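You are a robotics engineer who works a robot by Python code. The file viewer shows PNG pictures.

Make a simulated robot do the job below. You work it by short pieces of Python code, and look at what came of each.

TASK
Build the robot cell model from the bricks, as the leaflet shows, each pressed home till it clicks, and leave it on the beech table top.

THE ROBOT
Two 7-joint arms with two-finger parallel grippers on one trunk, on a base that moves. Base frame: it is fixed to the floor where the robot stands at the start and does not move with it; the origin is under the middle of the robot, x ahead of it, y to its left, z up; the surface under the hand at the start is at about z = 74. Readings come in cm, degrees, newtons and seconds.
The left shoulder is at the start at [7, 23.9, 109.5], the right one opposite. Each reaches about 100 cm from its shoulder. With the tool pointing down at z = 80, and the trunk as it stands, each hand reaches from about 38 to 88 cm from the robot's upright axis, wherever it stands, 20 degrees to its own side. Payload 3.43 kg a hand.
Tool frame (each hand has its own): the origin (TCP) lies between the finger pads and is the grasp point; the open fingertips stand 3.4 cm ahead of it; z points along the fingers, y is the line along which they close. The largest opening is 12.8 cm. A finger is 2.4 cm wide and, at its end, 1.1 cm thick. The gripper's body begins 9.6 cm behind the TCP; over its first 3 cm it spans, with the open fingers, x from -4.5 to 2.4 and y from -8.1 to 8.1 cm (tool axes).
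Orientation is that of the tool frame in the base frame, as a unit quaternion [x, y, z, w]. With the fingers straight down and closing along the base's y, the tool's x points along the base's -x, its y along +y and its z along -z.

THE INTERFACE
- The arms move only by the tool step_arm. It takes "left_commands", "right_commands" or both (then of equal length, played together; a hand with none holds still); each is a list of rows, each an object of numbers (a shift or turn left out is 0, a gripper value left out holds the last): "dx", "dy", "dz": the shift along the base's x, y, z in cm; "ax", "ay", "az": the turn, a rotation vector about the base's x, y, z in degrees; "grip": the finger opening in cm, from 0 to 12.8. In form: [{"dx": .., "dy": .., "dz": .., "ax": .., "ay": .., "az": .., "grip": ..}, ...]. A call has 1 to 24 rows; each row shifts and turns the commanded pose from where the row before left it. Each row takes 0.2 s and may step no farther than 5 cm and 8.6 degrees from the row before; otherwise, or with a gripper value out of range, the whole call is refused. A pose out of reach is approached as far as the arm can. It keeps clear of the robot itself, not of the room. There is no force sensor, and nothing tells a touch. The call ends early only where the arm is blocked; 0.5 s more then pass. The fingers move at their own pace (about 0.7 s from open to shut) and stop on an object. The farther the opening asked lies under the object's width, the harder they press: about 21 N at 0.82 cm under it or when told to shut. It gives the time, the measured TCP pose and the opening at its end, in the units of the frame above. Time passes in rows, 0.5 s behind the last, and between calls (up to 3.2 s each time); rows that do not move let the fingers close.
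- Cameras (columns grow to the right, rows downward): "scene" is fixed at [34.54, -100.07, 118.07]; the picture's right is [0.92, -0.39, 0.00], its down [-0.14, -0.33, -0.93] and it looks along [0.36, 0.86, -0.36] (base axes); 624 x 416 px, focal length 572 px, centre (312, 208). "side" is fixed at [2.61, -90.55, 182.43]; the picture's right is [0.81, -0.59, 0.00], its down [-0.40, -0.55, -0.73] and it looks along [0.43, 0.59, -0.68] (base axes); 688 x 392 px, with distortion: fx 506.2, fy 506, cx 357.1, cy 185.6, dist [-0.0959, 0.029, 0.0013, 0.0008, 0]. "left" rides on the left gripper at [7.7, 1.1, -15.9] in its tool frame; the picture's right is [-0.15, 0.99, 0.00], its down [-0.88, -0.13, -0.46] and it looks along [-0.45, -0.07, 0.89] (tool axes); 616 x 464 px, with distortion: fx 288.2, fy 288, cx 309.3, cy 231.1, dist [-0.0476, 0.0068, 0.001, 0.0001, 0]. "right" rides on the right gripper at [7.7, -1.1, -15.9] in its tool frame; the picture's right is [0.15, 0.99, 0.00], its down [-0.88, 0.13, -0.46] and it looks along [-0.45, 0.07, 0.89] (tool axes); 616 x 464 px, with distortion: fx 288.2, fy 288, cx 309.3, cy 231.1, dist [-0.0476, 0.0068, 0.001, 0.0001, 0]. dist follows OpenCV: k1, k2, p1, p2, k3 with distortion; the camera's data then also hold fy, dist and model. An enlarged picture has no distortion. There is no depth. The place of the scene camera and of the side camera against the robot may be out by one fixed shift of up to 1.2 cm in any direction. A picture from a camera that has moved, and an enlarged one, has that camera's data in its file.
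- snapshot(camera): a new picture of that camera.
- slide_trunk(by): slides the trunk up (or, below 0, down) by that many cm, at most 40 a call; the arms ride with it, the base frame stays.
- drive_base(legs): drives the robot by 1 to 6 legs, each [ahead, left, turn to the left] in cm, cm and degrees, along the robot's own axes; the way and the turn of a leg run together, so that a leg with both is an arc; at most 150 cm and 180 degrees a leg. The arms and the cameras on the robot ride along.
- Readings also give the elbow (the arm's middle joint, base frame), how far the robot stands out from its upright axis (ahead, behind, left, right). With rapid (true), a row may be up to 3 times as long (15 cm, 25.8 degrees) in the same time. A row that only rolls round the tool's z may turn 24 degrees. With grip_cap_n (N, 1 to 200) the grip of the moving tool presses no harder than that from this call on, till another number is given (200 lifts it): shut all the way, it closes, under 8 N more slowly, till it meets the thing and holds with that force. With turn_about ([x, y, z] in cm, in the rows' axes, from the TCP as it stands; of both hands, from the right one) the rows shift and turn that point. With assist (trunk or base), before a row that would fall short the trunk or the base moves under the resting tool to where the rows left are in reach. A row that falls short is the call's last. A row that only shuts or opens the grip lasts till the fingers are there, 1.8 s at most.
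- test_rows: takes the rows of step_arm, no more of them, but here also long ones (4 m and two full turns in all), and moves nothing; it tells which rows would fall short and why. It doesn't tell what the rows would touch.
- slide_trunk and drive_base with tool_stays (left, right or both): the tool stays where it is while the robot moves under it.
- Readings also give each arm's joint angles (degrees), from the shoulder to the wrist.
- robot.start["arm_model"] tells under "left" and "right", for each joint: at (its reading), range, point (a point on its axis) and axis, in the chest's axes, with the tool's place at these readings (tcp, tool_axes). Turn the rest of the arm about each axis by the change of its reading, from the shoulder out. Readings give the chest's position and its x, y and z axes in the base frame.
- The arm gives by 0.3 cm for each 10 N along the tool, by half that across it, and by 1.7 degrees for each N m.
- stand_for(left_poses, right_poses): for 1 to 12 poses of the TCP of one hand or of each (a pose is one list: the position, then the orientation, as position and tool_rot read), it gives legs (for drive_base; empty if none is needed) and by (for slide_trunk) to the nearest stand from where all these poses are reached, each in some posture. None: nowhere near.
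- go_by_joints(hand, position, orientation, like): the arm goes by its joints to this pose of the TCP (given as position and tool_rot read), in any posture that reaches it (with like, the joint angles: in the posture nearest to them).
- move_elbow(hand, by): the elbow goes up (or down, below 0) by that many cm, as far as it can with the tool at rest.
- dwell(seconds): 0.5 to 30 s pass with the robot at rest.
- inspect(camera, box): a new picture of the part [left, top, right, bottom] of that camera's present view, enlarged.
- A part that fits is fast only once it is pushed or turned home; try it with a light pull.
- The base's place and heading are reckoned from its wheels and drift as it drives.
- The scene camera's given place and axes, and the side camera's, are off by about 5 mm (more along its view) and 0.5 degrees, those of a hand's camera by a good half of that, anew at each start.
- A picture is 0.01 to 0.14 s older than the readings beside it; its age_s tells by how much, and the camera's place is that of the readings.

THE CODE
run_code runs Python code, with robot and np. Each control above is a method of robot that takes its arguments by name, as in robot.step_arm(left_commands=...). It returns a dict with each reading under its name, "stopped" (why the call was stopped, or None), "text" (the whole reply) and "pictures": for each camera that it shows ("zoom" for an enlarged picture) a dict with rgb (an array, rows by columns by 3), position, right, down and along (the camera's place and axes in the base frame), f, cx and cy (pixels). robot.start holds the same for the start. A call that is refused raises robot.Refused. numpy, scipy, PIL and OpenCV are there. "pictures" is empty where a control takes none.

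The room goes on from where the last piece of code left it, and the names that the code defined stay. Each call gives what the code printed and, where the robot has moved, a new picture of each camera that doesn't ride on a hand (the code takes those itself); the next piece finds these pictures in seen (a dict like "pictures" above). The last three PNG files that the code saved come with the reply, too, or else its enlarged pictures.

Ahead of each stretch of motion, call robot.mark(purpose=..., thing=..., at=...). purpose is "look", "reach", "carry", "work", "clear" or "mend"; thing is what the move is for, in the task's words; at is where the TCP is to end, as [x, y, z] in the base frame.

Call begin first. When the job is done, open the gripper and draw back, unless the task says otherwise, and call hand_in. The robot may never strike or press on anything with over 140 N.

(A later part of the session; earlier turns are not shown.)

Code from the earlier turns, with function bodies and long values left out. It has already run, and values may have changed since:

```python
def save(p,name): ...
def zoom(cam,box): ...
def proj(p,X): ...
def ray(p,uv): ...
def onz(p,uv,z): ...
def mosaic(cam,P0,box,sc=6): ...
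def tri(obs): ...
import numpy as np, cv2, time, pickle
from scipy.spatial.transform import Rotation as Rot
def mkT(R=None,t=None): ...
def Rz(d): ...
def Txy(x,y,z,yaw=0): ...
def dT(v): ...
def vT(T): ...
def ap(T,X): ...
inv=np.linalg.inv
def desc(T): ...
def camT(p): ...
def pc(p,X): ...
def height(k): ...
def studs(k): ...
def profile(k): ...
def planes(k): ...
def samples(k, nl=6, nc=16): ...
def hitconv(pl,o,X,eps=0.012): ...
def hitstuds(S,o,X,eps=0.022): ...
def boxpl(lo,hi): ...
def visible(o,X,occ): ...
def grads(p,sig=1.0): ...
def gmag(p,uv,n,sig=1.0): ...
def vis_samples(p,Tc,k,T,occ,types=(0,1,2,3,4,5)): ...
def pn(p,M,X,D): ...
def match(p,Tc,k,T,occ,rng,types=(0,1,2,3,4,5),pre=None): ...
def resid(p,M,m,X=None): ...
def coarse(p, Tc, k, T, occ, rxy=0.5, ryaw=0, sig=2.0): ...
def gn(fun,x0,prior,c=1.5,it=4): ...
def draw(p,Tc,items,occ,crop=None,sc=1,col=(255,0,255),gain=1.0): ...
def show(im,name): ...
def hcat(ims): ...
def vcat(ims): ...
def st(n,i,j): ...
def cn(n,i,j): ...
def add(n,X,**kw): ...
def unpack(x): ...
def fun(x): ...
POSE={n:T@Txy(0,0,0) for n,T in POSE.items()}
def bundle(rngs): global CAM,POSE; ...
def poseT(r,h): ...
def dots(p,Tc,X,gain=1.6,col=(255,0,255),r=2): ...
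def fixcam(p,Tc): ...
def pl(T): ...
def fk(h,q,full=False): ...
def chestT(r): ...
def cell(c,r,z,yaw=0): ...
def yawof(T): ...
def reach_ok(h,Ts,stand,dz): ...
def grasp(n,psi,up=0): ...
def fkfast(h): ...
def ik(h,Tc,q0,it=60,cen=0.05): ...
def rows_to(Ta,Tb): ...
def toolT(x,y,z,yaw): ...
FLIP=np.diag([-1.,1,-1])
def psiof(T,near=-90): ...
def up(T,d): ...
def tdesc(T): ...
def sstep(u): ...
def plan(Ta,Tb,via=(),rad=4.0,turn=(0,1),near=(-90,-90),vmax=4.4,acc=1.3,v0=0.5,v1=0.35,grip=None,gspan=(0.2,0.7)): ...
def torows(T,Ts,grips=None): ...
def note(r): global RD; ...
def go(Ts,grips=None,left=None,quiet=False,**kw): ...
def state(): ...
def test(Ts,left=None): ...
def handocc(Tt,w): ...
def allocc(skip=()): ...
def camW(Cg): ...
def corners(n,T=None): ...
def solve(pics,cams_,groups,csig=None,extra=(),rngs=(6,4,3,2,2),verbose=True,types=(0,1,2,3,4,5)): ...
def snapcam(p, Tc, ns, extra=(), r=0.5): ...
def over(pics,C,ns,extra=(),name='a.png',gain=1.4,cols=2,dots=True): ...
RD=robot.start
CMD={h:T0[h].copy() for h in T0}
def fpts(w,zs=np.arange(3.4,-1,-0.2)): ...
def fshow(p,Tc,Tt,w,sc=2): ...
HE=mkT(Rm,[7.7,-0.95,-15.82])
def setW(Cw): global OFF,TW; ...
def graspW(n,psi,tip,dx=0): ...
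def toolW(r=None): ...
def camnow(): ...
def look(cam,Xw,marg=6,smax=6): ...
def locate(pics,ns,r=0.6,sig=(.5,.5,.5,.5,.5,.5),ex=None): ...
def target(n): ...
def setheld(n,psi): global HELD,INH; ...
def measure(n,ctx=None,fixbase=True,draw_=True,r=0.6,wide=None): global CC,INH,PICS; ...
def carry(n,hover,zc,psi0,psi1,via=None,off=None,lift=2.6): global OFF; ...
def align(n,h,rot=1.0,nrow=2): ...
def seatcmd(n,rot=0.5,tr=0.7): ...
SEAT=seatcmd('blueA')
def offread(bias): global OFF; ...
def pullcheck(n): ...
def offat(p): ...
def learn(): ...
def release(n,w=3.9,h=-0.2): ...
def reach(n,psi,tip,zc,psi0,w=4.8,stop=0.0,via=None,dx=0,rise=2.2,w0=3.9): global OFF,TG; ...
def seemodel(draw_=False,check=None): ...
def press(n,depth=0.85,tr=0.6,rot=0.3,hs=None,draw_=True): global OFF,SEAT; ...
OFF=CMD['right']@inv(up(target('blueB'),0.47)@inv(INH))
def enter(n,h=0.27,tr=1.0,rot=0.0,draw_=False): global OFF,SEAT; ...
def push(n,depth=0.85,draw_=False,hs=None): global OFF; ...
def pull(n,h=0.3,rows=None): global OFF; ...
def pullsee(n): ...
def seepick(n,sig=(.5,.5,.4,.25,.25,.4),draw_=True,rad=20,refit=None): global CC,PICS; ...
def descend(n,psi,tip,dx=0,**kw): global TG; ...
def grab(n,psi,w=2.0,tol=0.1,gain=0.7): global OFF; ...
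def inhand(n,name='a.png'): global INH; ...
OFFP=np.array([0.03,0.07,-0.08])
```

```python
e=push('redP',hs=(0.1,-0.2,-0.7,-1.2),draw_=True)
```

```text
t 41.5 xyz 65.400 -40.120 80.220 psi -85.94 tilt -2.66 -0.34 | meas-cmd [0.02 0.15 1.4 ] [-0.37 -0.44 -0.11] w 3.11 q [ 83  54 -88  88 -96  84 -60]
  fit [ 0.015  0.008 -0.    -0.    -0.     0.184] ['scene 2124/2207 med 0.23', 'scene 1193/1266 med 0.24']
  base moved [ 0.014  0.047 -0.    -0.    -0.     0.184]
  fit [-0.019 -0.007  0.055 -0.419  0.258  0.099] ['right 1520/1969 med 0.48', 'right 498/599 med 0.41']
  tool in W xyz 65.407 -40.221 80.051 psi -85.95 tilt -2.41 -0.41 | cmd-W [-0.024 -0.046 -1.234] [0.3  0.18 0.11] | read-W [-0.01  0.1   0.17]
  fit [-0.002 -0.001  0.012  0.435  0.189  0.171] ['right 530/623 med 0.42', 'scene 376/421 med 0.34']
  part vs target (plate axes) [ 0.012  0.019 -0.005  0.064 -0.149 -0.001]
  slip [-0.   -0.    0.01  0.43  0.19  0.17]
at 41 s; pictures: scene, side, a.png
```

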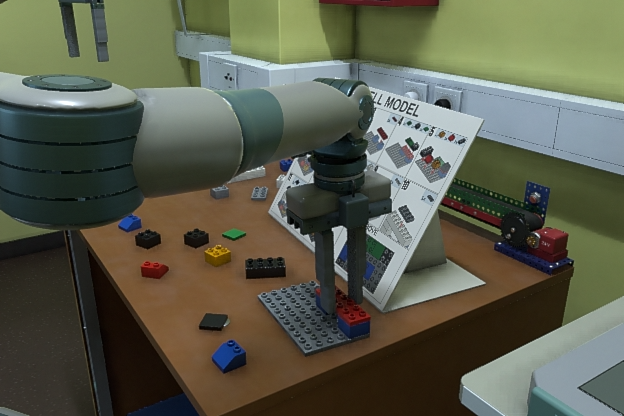

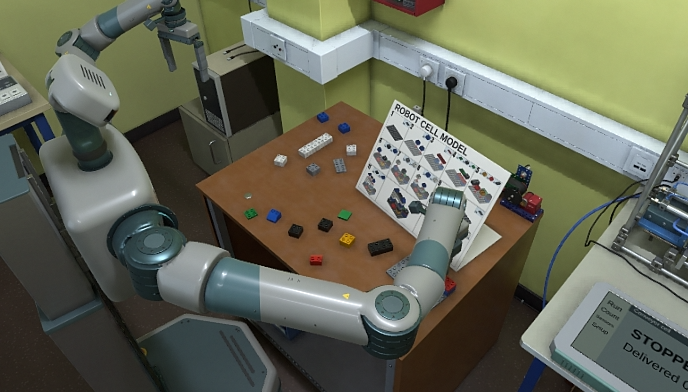

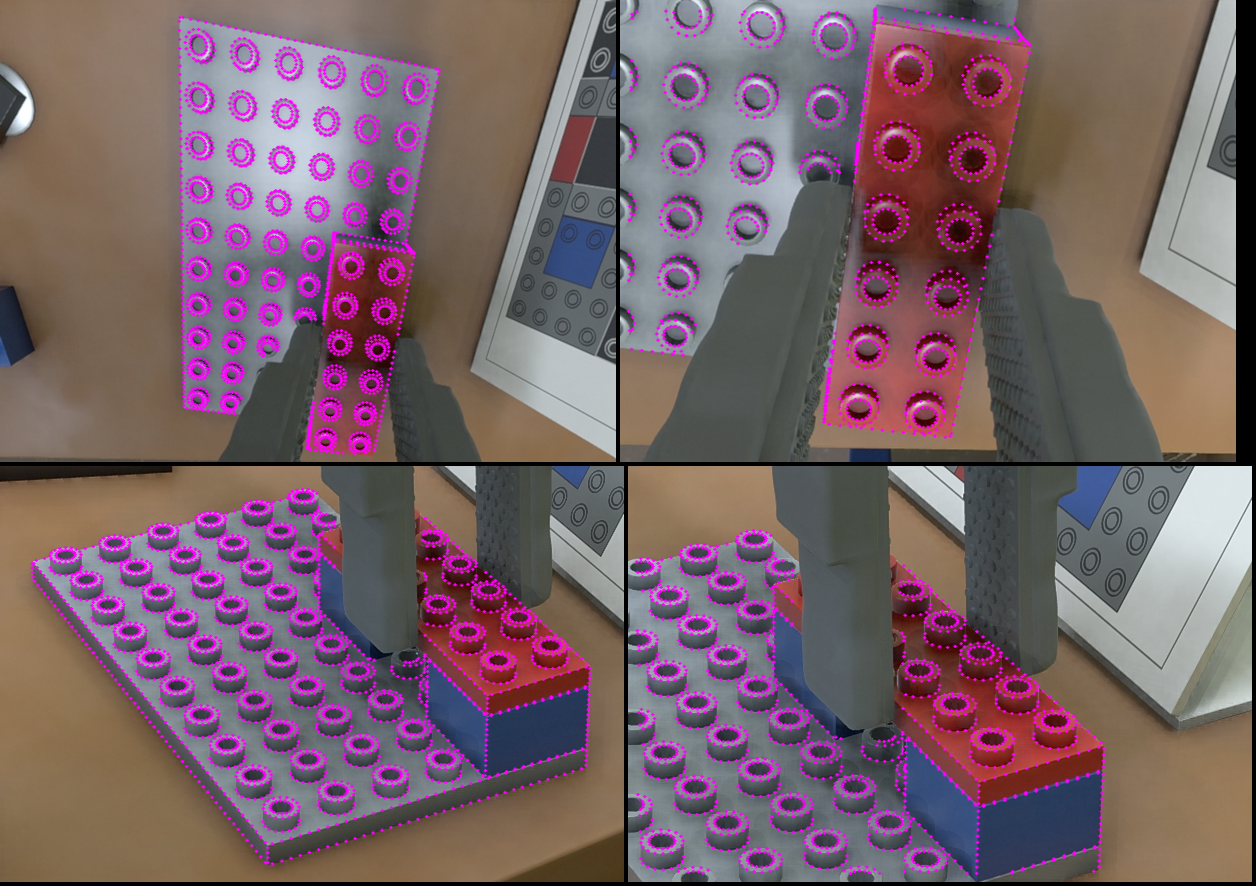

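```python
l,g=pull('redP',0.25,rows=(-0.4,0.25))
if l>0.08 and abs(g)<0.04:
    release('redP',h=-0.1)
    reach('greenP',-92.2,0.1,83.5,-86,w=4.4,stop=0.7)
    seemodel(check='redP',draw_=True)
    seepick('greenP',rad=30)
```

```text
t 42.4 xyz 65.330 -39.900 80.420 psi -85.87 tilt -2.17 -0.48 | meas-cmd [-0.05  0.37  0.15] [-0.23  0.06 -0.03] w 3.1 q [ 83  54 -87  89 -95  84 -60]
  fit [-0.004  0.003  0.     0.016 -0.078 -0.003] ['scene 374/411 med 0.38']
  PULL: model lifted under the part by 0.353, part above its seat 0.000 [-0.09  0.1   0.35  0.18  0.26  0.18]
t 47.5 xyz 38.130 11.040 78.370 psi -92.27 tilt 0.16 -0.00 | meas-cmd [0.17 0.41 0.28] [ 0.    0.16 -0.09] w 4.43 q [  80    1  -94  116 -100   91   27]
  base moved [-0.011  0.09   0.211] xyz 62.080 -37.124 74.048 yaw 3.87 tilt(nx,ny) -0.00 0.00
  fit [-0.003  0.002  0.004 -0.024 -0.119  0.024] ['scene 629/646 med 0.27', 'scene 628/646 med 0.28']
  fit [-0.004  0.004  0.071  0.011 -0.042 -0.076] ['right 160/236 med 0.60', 'right 179/257 med 0.56']
  tool in W xyz 37.911 10.709 78.187 psi -92.13 tilt 0.07 -0.00 | cmd-W [ 0.05  -0.08  -0.101] [-0.   -0.07 -0.05] | read-W [0.22 0.33 0.18]
  used ['greenP', 'grey', 'whiteA', 'blueS1'] | tool vs grasp (tool axes) [-0.04  0.   -0.64  0.07  0.   -0.05]
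at 47 s; pictures: scene, side, b.png, c.png, a.png
```

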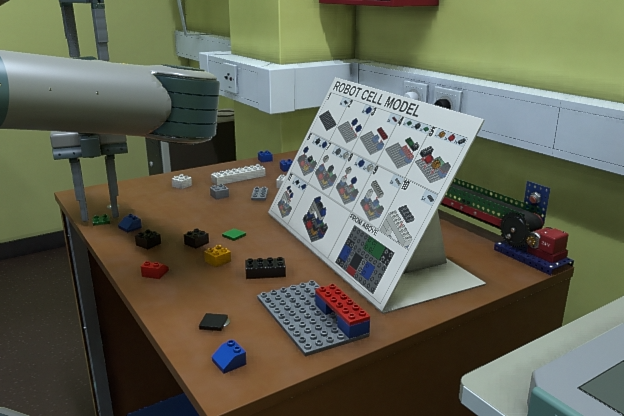

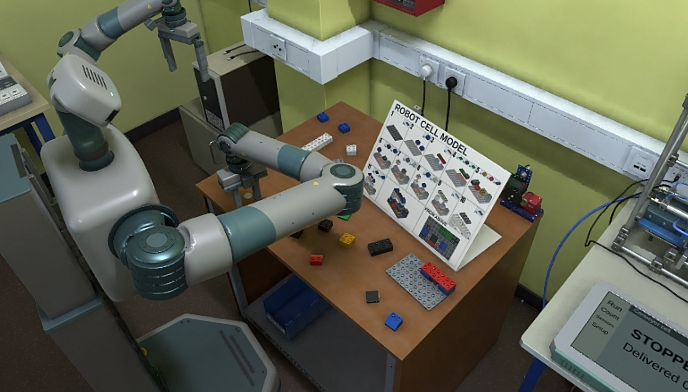

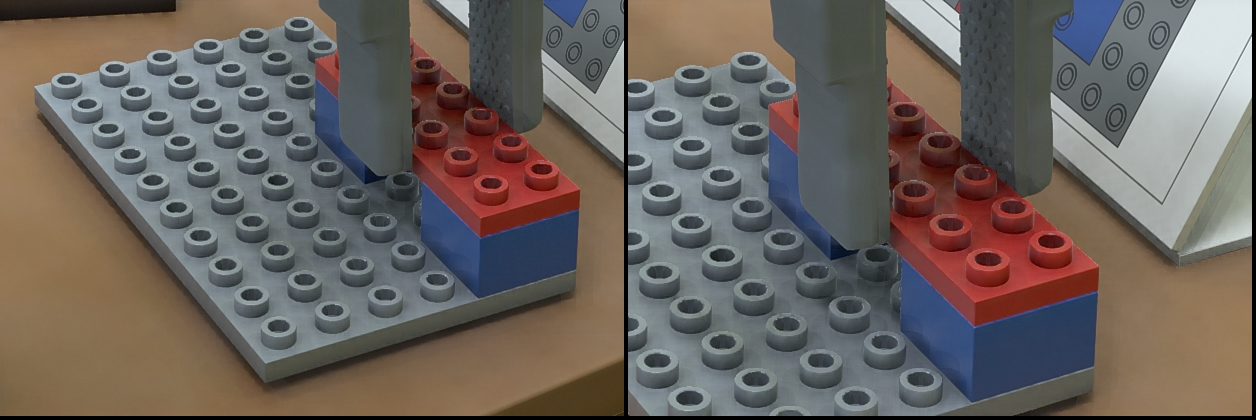

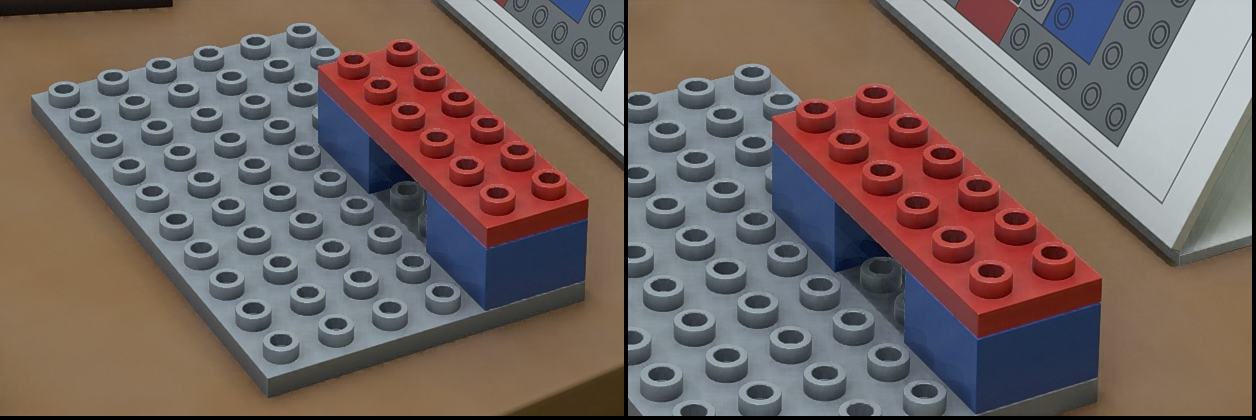

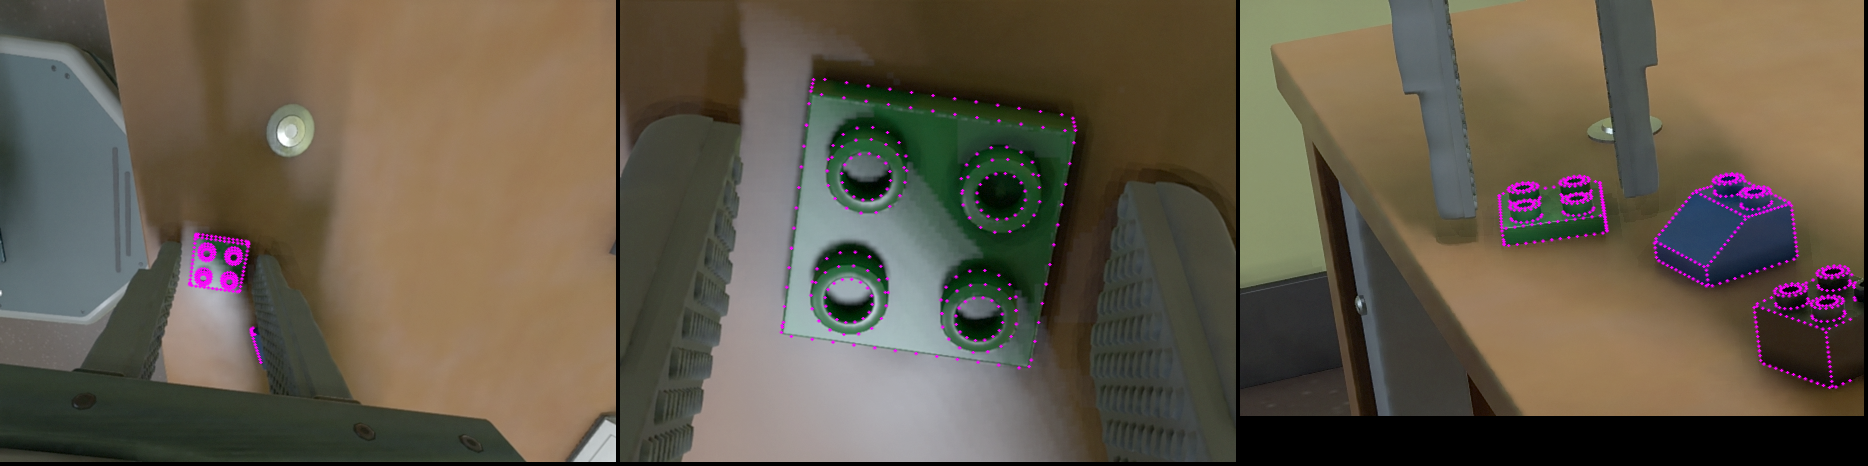

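```python
def grab(n,psi,w=2.0,tol=0.1,gain=0.6,dz=0.0):
    global OFF
    e=vT(inv(TG)@TW)
    if np.abs(e[:3]).max()>tol:
        d=(TG[:3,3]-TW[:3,3])*np.array([gain,gain,1])+[0,0,dz];Tb=Txy(*d)@CMD['right']
        Ts=[up(Tb,-d[2]*0.3),Tb,Tb,Tb] if d[2]<-0.35 else [Tb,Tb]
        go(Ts,grips=[None]*(len(Ts)-1)+[w])
    else: go([CMD['right'].copy()],grips=[w])
    Tt=toolW();L=inv(Tt)@POSE[n];k=round(np.degrees(np.arctan2((FLIP@L[:3,:3])[1,0],(FLIP@L[:3,:3])[0,0]))/90)*90
    a=Rot.from_matrix(L[:3,:3]@(FLIP@Rz(k)).T).as_rotvec()
    POSE[n]=Tt@mkT(Rot.from_rotvec([0.005,a[1],0]).as_matrix()@FLIP@Rz(k),[L[0,3],-0.04,L[2,3]-0.015])
    setheld(n,psi)
grab('greenP',-86);inhand('greenP',name='c.png')
if 0.0<INH[2,3]-3.4<0.3 and RD['right_width']>2.9:
    carry('greenP',0.35,84,-92,-86,off=OFFP)
    e=measure('greenP')
```

```text
t 48.6 xyz 37.930 10.890 77.600 psi -92.27 tilt 0.16 -0.00 | meas-cmd [-0.03  0.24  0.15] [ 0.    0.16 -0.09] w 3.09 q [  80    1  -94  116 -101   90   27]
  held greenP tool psi at target -86.1
  fit [-0.006  0.015  0.016  0.044 -0.071  0.72 ] ['right 154/220 med 0.50']
  in hand [ 0.042 -0.034  3.469  0.216  0.045 -0.72 ] tips above bottom 0.07
t 52.5 xyz 65.350 -36.840 81.510 psi -87.08 tilt -0.41 0.07 | meas-cmd [0.02 0.04 0.11] [-0.04 -0.19 -0.23] w 3.09 q [ 84  51 -86  89 -94  88 -55]
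  fit [-0.012 -0.009 -0.    -0.    -0.    -0.011] ['scene 2533/2676 med 0.27', 'scene 1360/1439 med 0.28']
  base moved [ 0.001  0.003 -0.    -0.    -0.    -0.011]
  fit [-0.     0.017 -0.012  0.075  0.022  0.378] ['right 1829/2154 med 0.35', 'right 176/254 med 0.71']
  tool in W xyz 65.241 -36.896 81.497 psi -87.18 tilt -0.39 -0.08 | cmd-W [ 0.085  0.02  -0.1  ] [-0.11  0.17  0.33] | read-W [0.11 0.06 0.01]
  fit [ 0.003 -0.007 -0.042  0.292  0.031  0.085] ['right 145/219 med 0.46', 'scene 146/171 med 0.36']
  part vs target (plate axes) [-0.038  0.051  0.738  0.393 -0.149 -0.231]
at 53 s; pictures: scene, side, c.png, a.png
```

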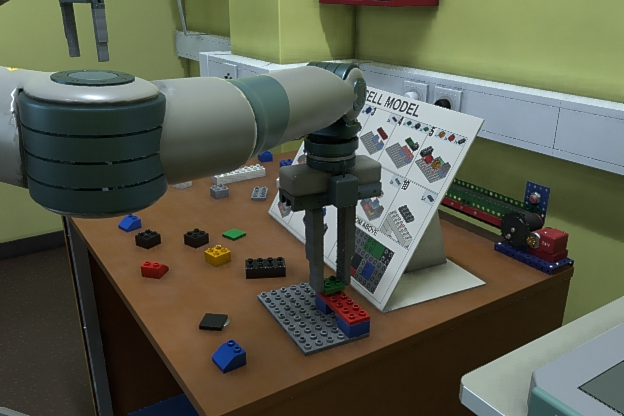

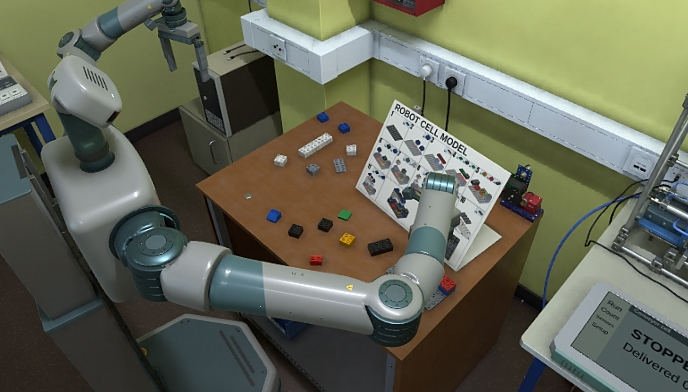

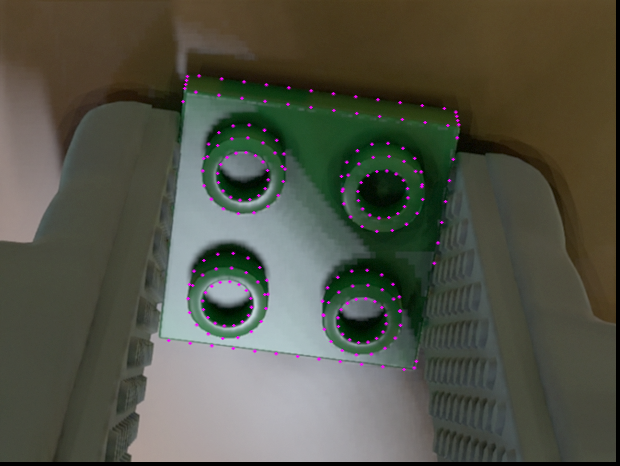

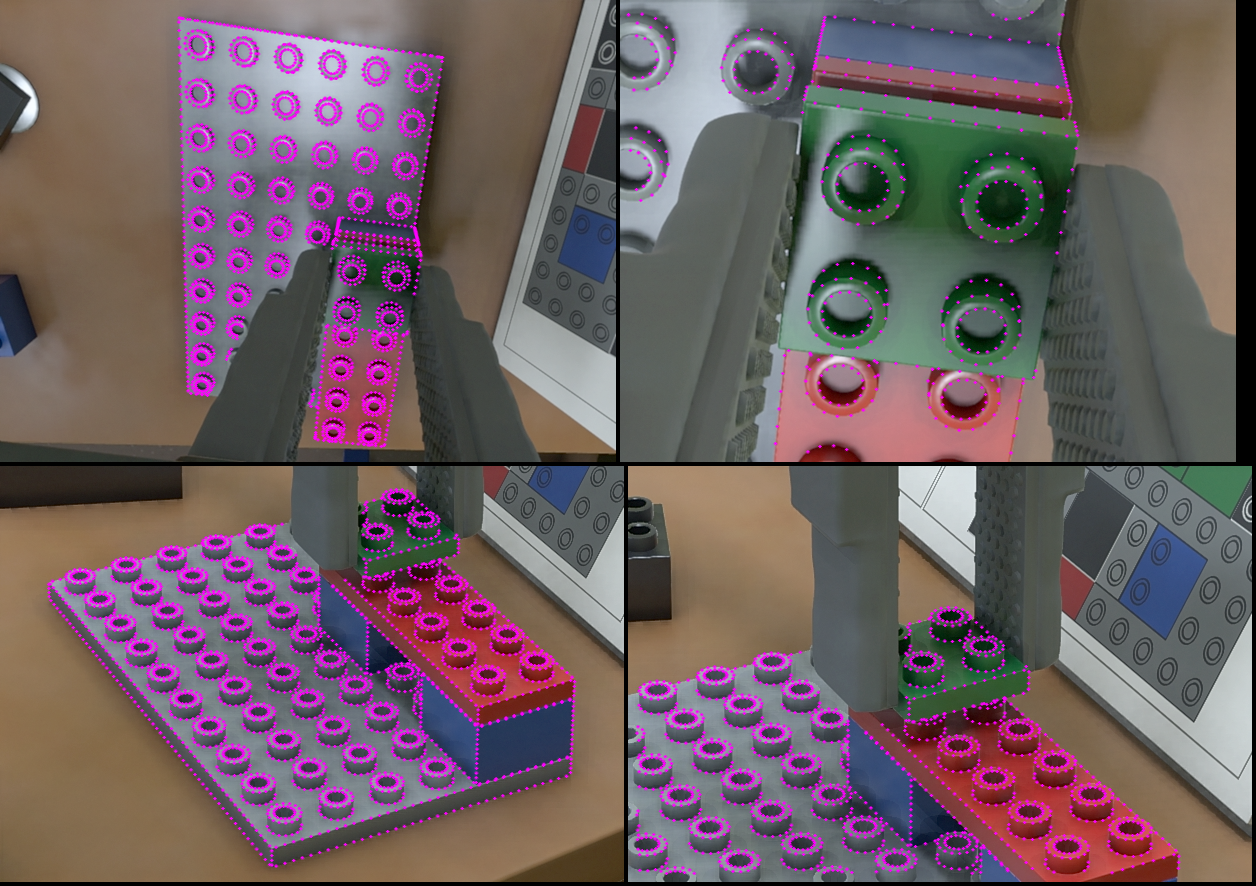

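```python
def ok_enter(e): return (e[2]<0.365 and np.abs(e[:2]).max()<0.06) or np.abs(e[:2]).max()<0.04
def finish(n,e,depth=0.95,ph=0.28):
    if not ok_enter(e): print('NOT CENTRED');return False
    e=push(n,hs=(0.05,-0.35*depth,-0.7*depth,-depth))
    if abs(e[2])>0.04: print('NOT HOME');return False
    l,g=pull(n,ph,rows=(-0.3,ph));return l>0.06 and abs(g)<0.04
e=enter('greenP',tr=0.7,h=0.25)
done=finish('greenP',e);print(done)
```

```text
t 53.6 xyz 65.210 -36.870 81.140 psi -87.08 tilt -0.33 0.15 | meas-cmd [-0.14  0.04  0.23] [-0.12 -0.11 -0.23] w 3.09 q [ 84  51 -88  89 -94  87 -54]
  fit [-0.011 -0.02  -0.    -0.    -0.    -0.372] ['scene 2486/2605 med 0.25', 'scene 1335/1404 med 0.26']
  base moved [-0.095  0.026 -0.    -0.    -0.    -0.372]
  fit [ 0.037 -0.    -0.104 -0.105  0.04   0.033] ['right 1851/2179 med 0.35', 'right 180/264 med 0.62']
  tool in W xyz 65.178 -36.926 81.100 psi -87.19 tilt -0.46 0.01 | cmd-W [ 0.174  0.015 -0.19 ] [-0.02  0.24  0.34] | read-W [0.03 0.06 0.04]
  fit [ 0.001  0.001 -0.001  0.154  0.026 -0.019] ['right 143/219 med 0.56', 'scene 144/171 med 0.36']
  part vs target (plate axes) [-0.002  0.015  0.339  0.451 -0.186  0.111]
  asked [ 0.027 -0.035 -0.488] got [-0.063 -0.03  -0.398]
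t 54.6 xyz 65.260 -36.800 80.830 psi -87.16 tilt -0.33 0.15 | meas-cmd [-0.09  0.11  1.12] [-0.12 -0.11 -0.31] w 3.09 q [ 84  51 -88  89 -94  87 -55]
  fit [ 0.003  0.009 -0.    -0.    -0.    -0.015] ['scene 2468/2574 med 0.25', 'scene 1359/1427 med 0.25']
  base moved [-0.003  0.003 -0.    -0.    -0.    -0.015]
  fit [-0.014  0.009  0.076  0.296  0.153  0.012] ['right 1838/2144 med 0.35', 'right 182/254 med 0.60']
  tool in W xyz 65.186 -36.908 80.756 psi -87.24 tilt -0.38 0.16 | cmd-W [ 0.166 -0.003 -1.046] [0.12 0.16 0.39] | read-W [0.07 0.11 0.07]
  fit [-0.005 -0.011  0.001 -0.281  0.086  0.015] ['right 151/220 med 0.53', 'scene 138/166 med 0.47']
  part vs target (plate axes) [-0.001  0.01  -0.004  0.031 -0.013  0.09 ]
  slip [-0.01 -0.01  0.   -0.28  0.09  0.02]
t 55.6 xyz 65.260 -36.720 81.020 psi -87.08 tilt -0.49 -0.01 | meas-cmd [-0.09  0.19  0.08] [ 0.05 -0.27 -0.23] w 3.09 q [ 84  51 -88  89 -94  87 -55]
  fit [-0.001  0.001  0.002  0.018 -0.01  -0.007] ['scene 138/169 med 0.42']
  PULL: model lifted under the part by 0.187, part above its seat 0.002 [ 0.06 -0.02  0.19  0.15 -0.12  0.03]
True
at 56 s; pictures: scene, side, a.png, b.png
```

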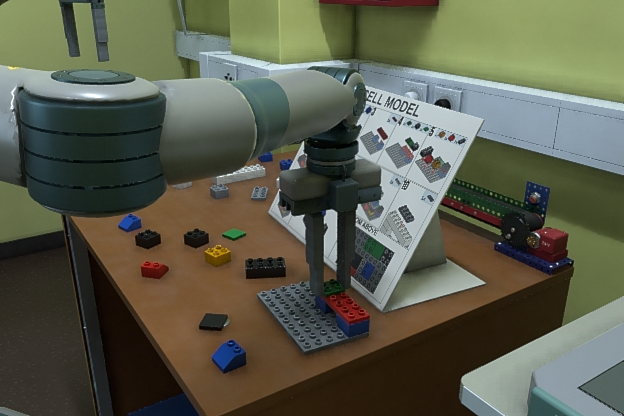

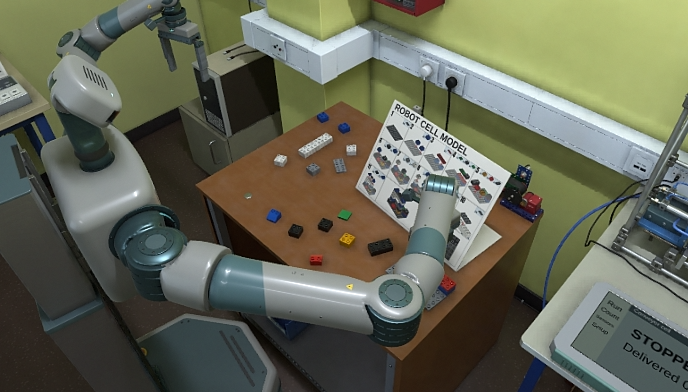

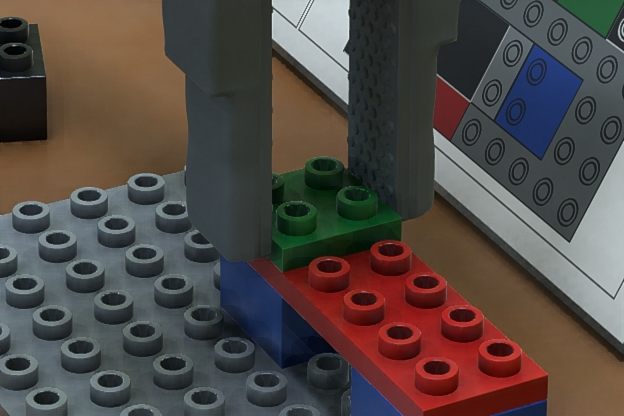

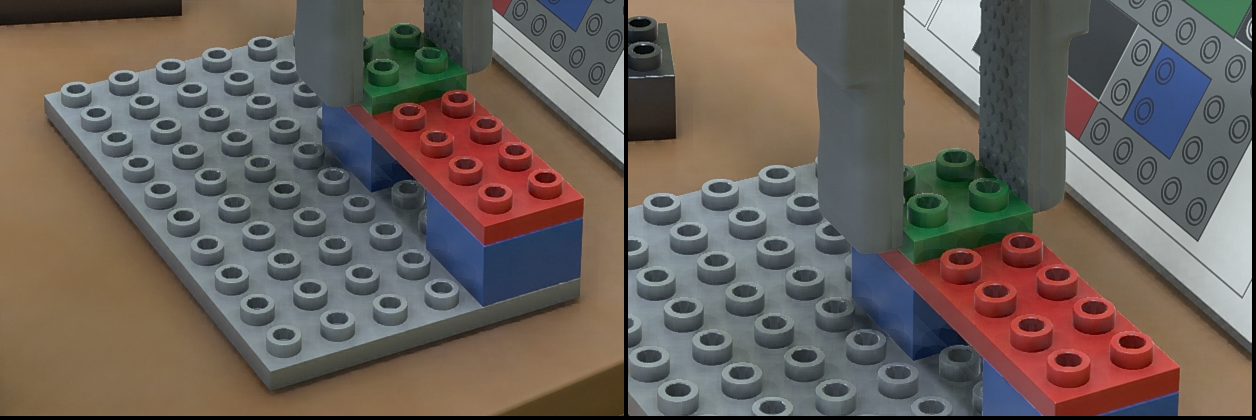

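```python
release('greenP',h=-0.1)
reach('greenT',-62.1,0.12,84,-86,w=4.4,stop=0.7)
seemodel(check='greenP')
seepick('greenT',rad=22,refit=[.1,.1,0.001,0.001,0.001,1])
```

```text
t 59.2 xyz 60.030 -6.060 78.380 psi -62.36 tilt -0.06 -0.10 | meas-cmd [-0.03  0.26  0.21] [ 0.1  -0.06 -0.29] w 4.42 q [ 82  23 -90  97 -98  88 -44]
  base moved [ 0.086 -0.083  0.008] xyz 62.071 -37.176 74.048 yaw 3.48 tilt(nx,ny) -0.00 0.00
  fit [-0.004  0.003  0.001  0.02  -0.081 -0.016] ['scene 231/239 med 0.28', 'scene 229/239 med 0.26']
  fit [-0.009  0.005 -0.013  0.18   0.027  0.258] ['right 59/73 med 0.32', 'right 849/990 med 0.32']
  tool in W xyz 59.867 -6.167 78.287 psi -62.29 tilt -0.01 -0.23 | cmd-W [ 0.194 -0.151 -0.113] [-0.23  0.01  0.22] | read-W [0.16 0.11 0.09]
  fit [ 0.004  0.003 -0.     0.    -0.     0.108] ['right 61/73 med 0.35', 'right 58/73 med 0.16', 'scene 55/59 med 0.25']
   greenT xyz 59.985 -6.226 74.048 yaw 28.04 tilt(nx,ny) 0.00 -0.00
  used ['greenT', 'blackA', 'blackB', 'yellow', 'redS', 'blueS1'] | tool vs grasp (tool axes) [ 0.11 -0.07 -0.72 -0.11  0.2   0.22]
at 59 s; pictures: scene, side, a.png
```

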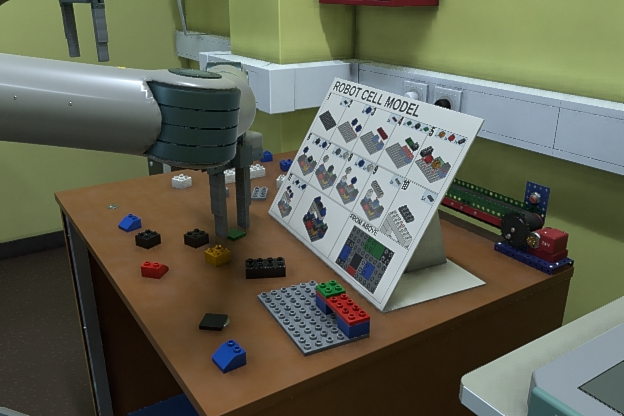

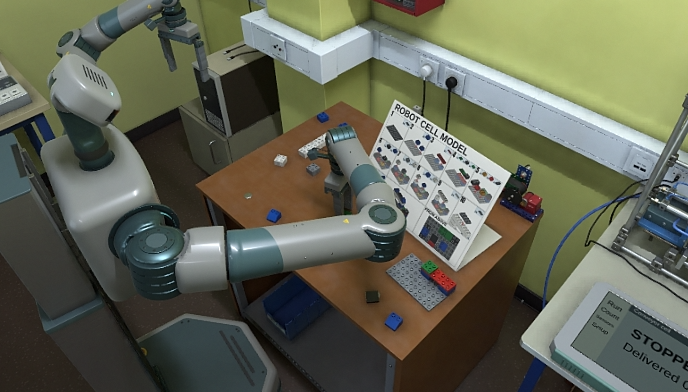

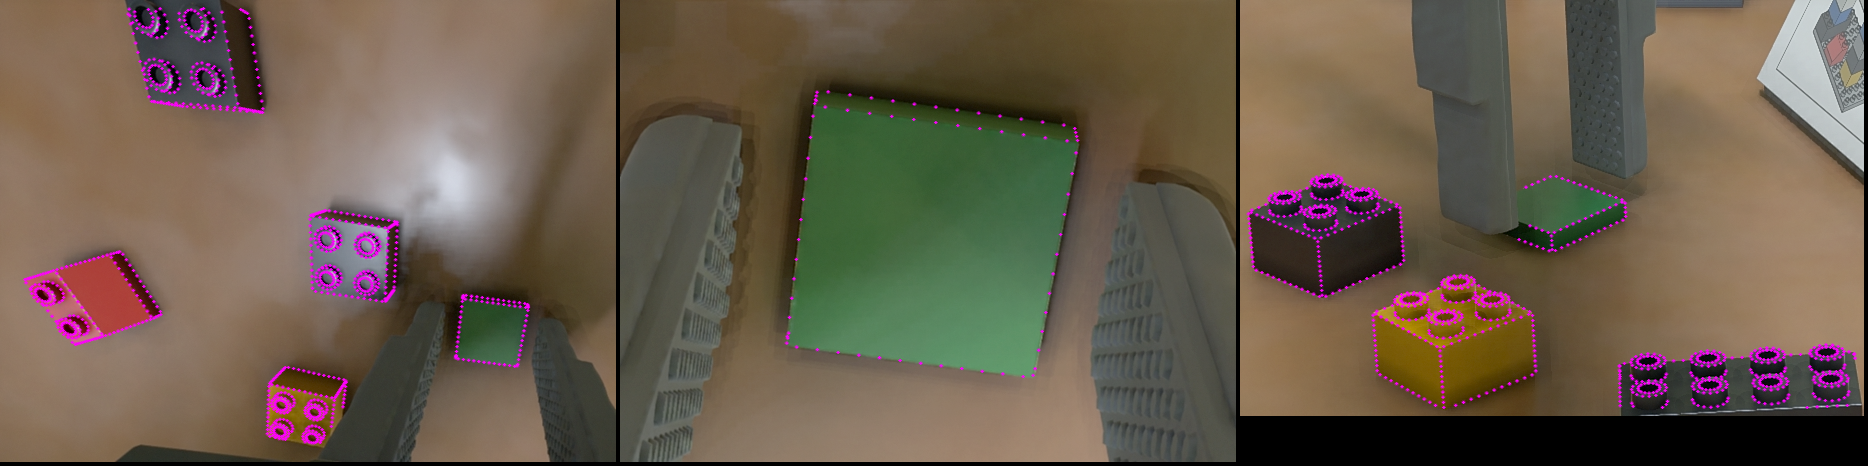

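```python
grab('greenT',-86);inhand('greenT',name='c.png')
if -0.05<INH[2,3]-3.4<0.3 and RD['right_width']>2.9:
    carry('greenT',0.6,84.5,-62,-86,off=OFFP+[0.04,-0.06,0])
    e=measure('greenT')
```

```text
t 60.4 xyz 60.180 -6.190 77.770 psi -62.36 tilt 0.10 -0.06 | meas-cmd [0.05 0.17 0.32] [ 0.06  0.1  -0.29] w 3.1 q [ 81  23 -90  97 -98  88 -44]
  held greenT tool psi at target -86.5
  fit [-0.009 -0.003 -0.009 -0.328 -0.086 -0.253] ['right 46/58 med 0.40']
  in hand [ 0.064 -0.029  3.514  0.2   -0.528  0.252] tips above bottom 0.11
t 63.3 xyz 65.620 -40.010 81.910 psi -86.19 tilt 0.01 -0.16 | meas-cmd [0.07 0.25 0.22] [-0.38  0.17  0.08] w 3.1 q [ 85  53 -87  86 -93  88 -60]
  fit [ 0.008  0.005 -0.    -0.    -0.    -0.013] ['scene 2461/2607 med 0.26', 'scene 1303/1421 med 0.27']
  base moved [ 0.002 -0.    -0.    -0.    -0.    -0.013]
  fit [ 0.024  0.054 -0.086 -0.006 -0.209  0.036] ['right 1895/2401 med 0.47', 'right 173/259 med 0.60']
  tool in W xyz 65.491 -40.176 81.873 psi -86.39 tilt -0.00 -0.50 | cmd-W [ 0.062 -0.085 -0.181] [ 0.04 -0.17  0.12] | read-W [0.13 0.17 0.04]
  fit [-0.008  0.008  0.025  0.795  0.325 -0.063] ['right 51/59 med 0.44', 'scene 41/51 med 0.44']
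  part vs target (plate axes) [-0.006  0.102  1.137  0.764  0.493 -0.176]
at 63 s; pictures: scene, side, c.png, a.png
```

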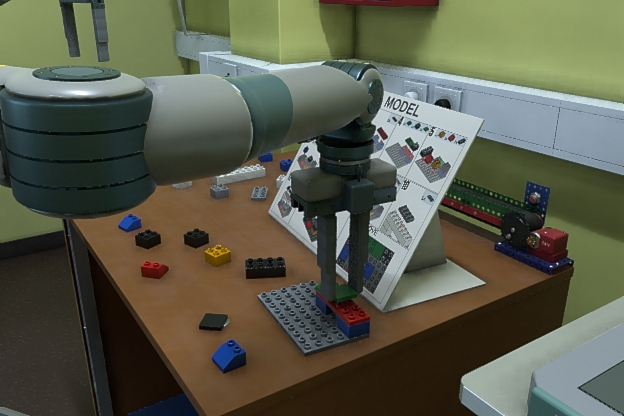

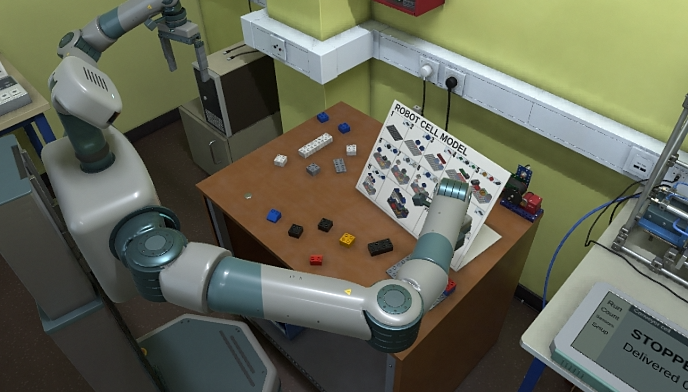

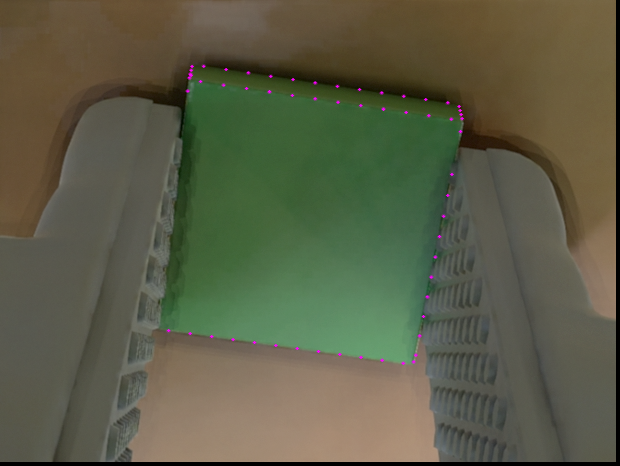

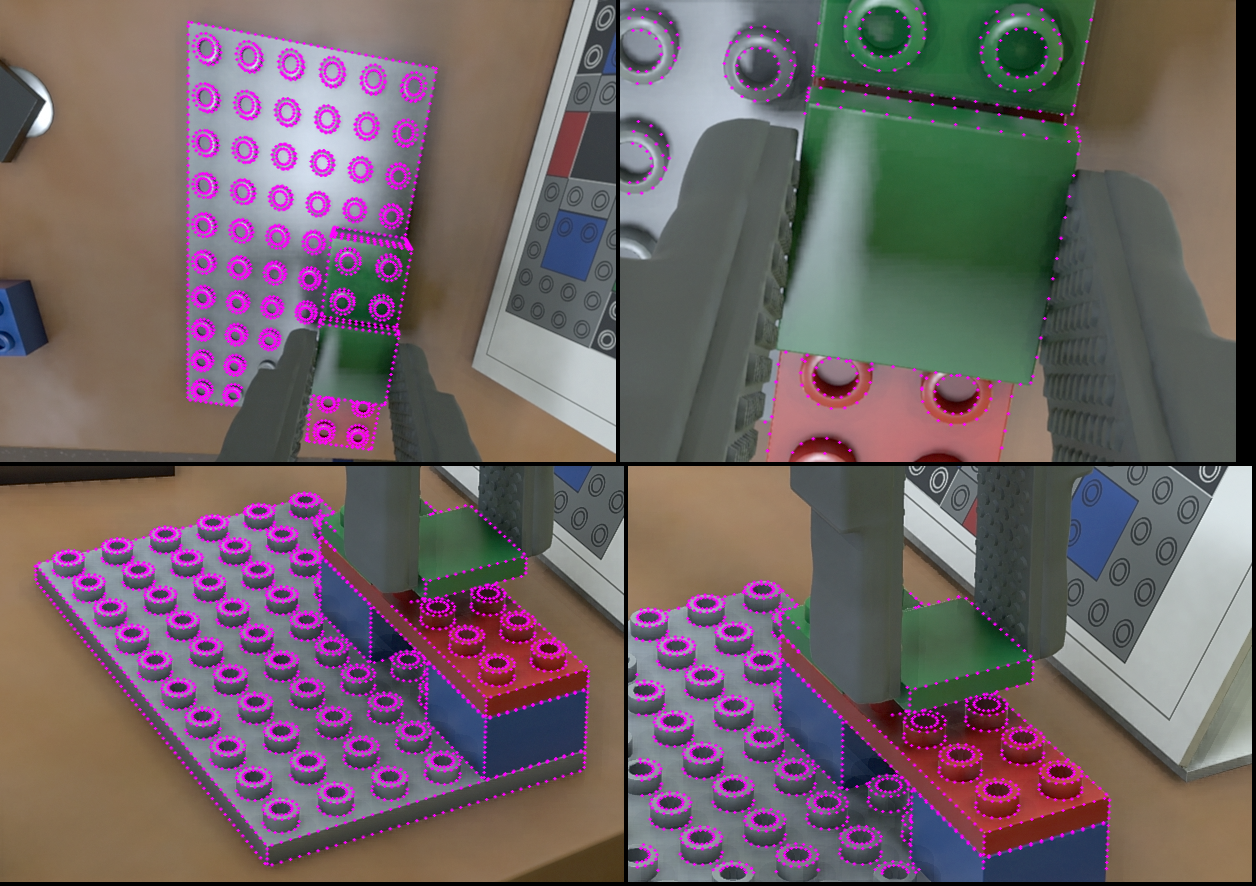

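```python
def lower(n,h,bias=(0,0),tr=1.0,rot=0.5):
    global SEAT
    h0=vT(inv(target(n))@POSE[n])[2];b=POSE['base'][:3,:3]@np.r_[bias,0];SEAT=Txy(*b)@seatcmd(n,rot,tr)
    c0=CMD['right'][:3,3].copy();w0=TW[:3,3].copy()
    go([up(SEAT,x) for x in([h0-0.3*(h0-h),h0-0.7*(h0-h),h] if h0-h>0.3 else[0.5*(h0+h),h])]);e=measure(n,draw_=False)
    print('  asked',(CMD['right'][:3,3]-c0).round(3),'got',(TW[:3,3]-w0).round(3));show(hcat([PICS[1]['rgb'],PICS[3]['rgb']]),'a.png');return e
e=lower('greenT',0.52,bias=(0,-0.05))
```

```text
t 64.4 xyz 65.560 -40.160 81.300 psi -86.19 tilt -0.41 0.07 | meas-cmd [0.   0.23 0.22] [-0.24  0.03 -0.01] w 3.1 q [ 84  53 -88  87 -94  87 -60]
  fit [ 0.006  0.006 -0.    -0.    -0.    -0.003] ['scene 2420/2550 med 0.26', 'scene 1311/1411 med 0.26']
  base moved [-0.001 -0.    -0.    -0.    -0.    -0.003]
  fit [-0.047 -0.03   0.083  0.096  0.095  0.181] ['right 1922/2423 med 0.45', 'right 170/256 med 0.63']
  tool in W xyz 65.476 -40.298 81.171 psi -86.42 tilt -0.41 -0.26 | cmd-W [ 0.079 -0.092 -0.096] [-0.09 -0.02  0.24] | read-W [0.08 0.14 0.13]
  fit [-0.    -0.007 -0.013 -0.311  0.164  0.129] ['right 50/59 med 0.40', 'scene 46/51 med 0.28']
  part vs target (plate axes) [-0.004 -0.041  0.422  0.193  0.26  -0.073]
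  asked [ 0.002 -0.128 -0.616] got [-0.015 -0.122 -0.702]
at 64 s; pictures: scene, side, a.png
```

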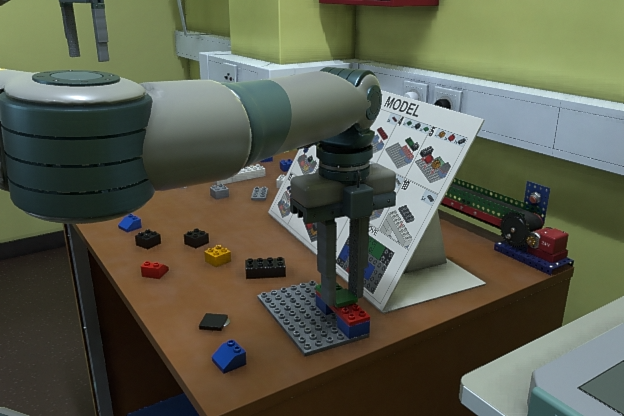

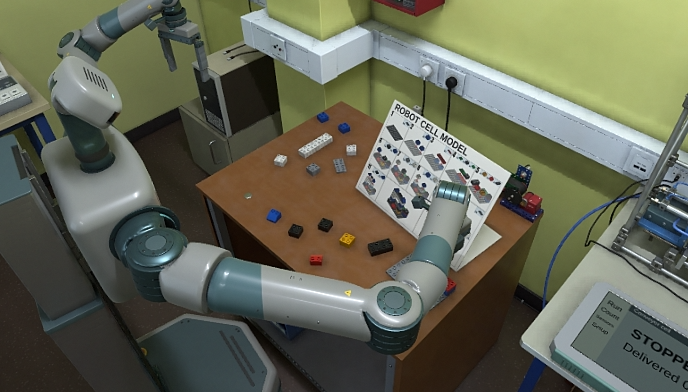

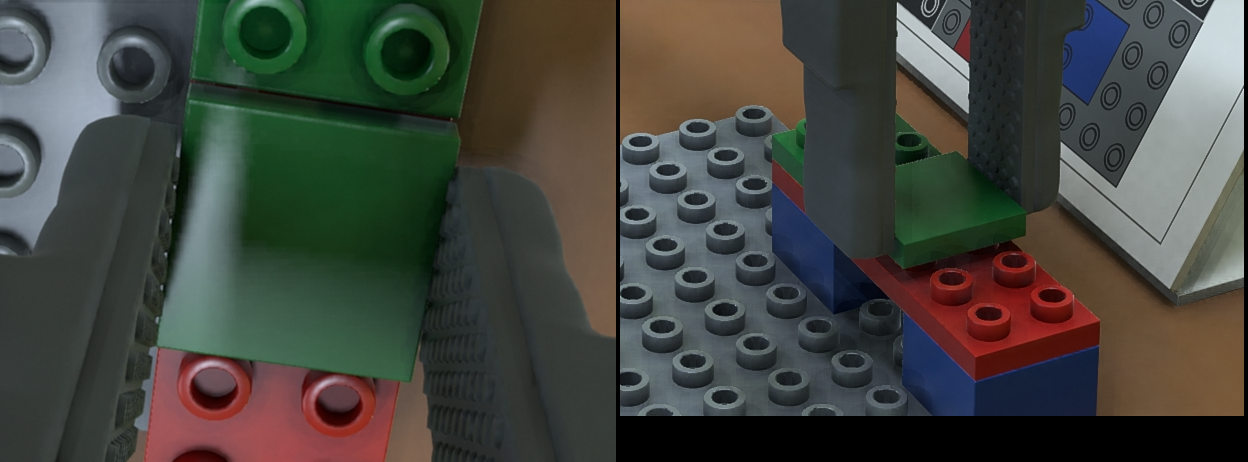

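```python
def finish(n,e,depth=0.95,ph=0.28,slow=False,force=False):
    if not (force or ok_enter(e)): print('NOT CENTRED');return False
    e=push(n,hs=((0.36,0.25) if slow else ())+(0.05,-0.35*depth,-0.7*depth,-depth))
    if abs(e[2])>0.04: print('NOT HOME');return False
    l,g=pull(n,ph,rows=(-0.3,ph));return l>0.06 and abs(g)<0.04
SEAT=seatcmd('greenT',0,1.0)
done=finish('greenT',e,slow=True,force=True);print(done)
```

```text
t 65.8 xyz 65.570 -40.210 80.930 psi -86.44 tilt -0.81 -0.03 | meas-cmd [0.01 0.14 1.23] [-0.15 -0.37 -0.26] w 3.1 q [ 84  53 -88  86 -94  87 -60]
  fit [ 0.018  0.006 -0.    -0.    -0.    -0.207] ['scene 2406/2529 med 0.26', 'scene 1341/1446 med 0.26']
  base moved [ 0.052 -0.044 -0.    -0.    -0.    -0.207]
  fit [-0.004 -0.01   0.05   0.235  0.028  0.17 ] ['right 1945/2459 med 0.45', 'right 168/277 med 0.66']
  tool in W xyz 65.495 -40.301 80.757 psi -86.49 tilt -0.73 -0.34 | cmd-W [ 0.061 -0.048 -1.053] [-0.17  0.3   0.31] | read-W [0.07 0.09 0.17]
  fit [-0.001 -0.01   0.006 -0.161  0.199  0.001] ['right 34/44 med 0.35', 'scene 42/47 med 0.30']
  part vs target (plate axes) [-0.007  0.004  0.014  0.089  0.135  0.073]
  slip [-0.   -0.01  0.01 -0.16  0.2   0.  ]
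t 66.7 xyz 65.630 -40.160 81.120 psi -86.35 tilt -0.32 -0.01 | meas-cmd [0.07 0.19 0.19] [-0.16  0.11 -0.17] w 3.1 q [ 84  53 -87  87 -94  87 -60]
  fit [-0.     0.     0.    -0.037  0.025  0.005] ['scene 42/46 med 0.30']
  PULL: model lifted under the part by 0.280, part above its seat 0.000 [-0.04  0.03  0.28 -0.09  0.3   0.14]
True
at 67 s; pictures: scene, side, a.png, b.png
```

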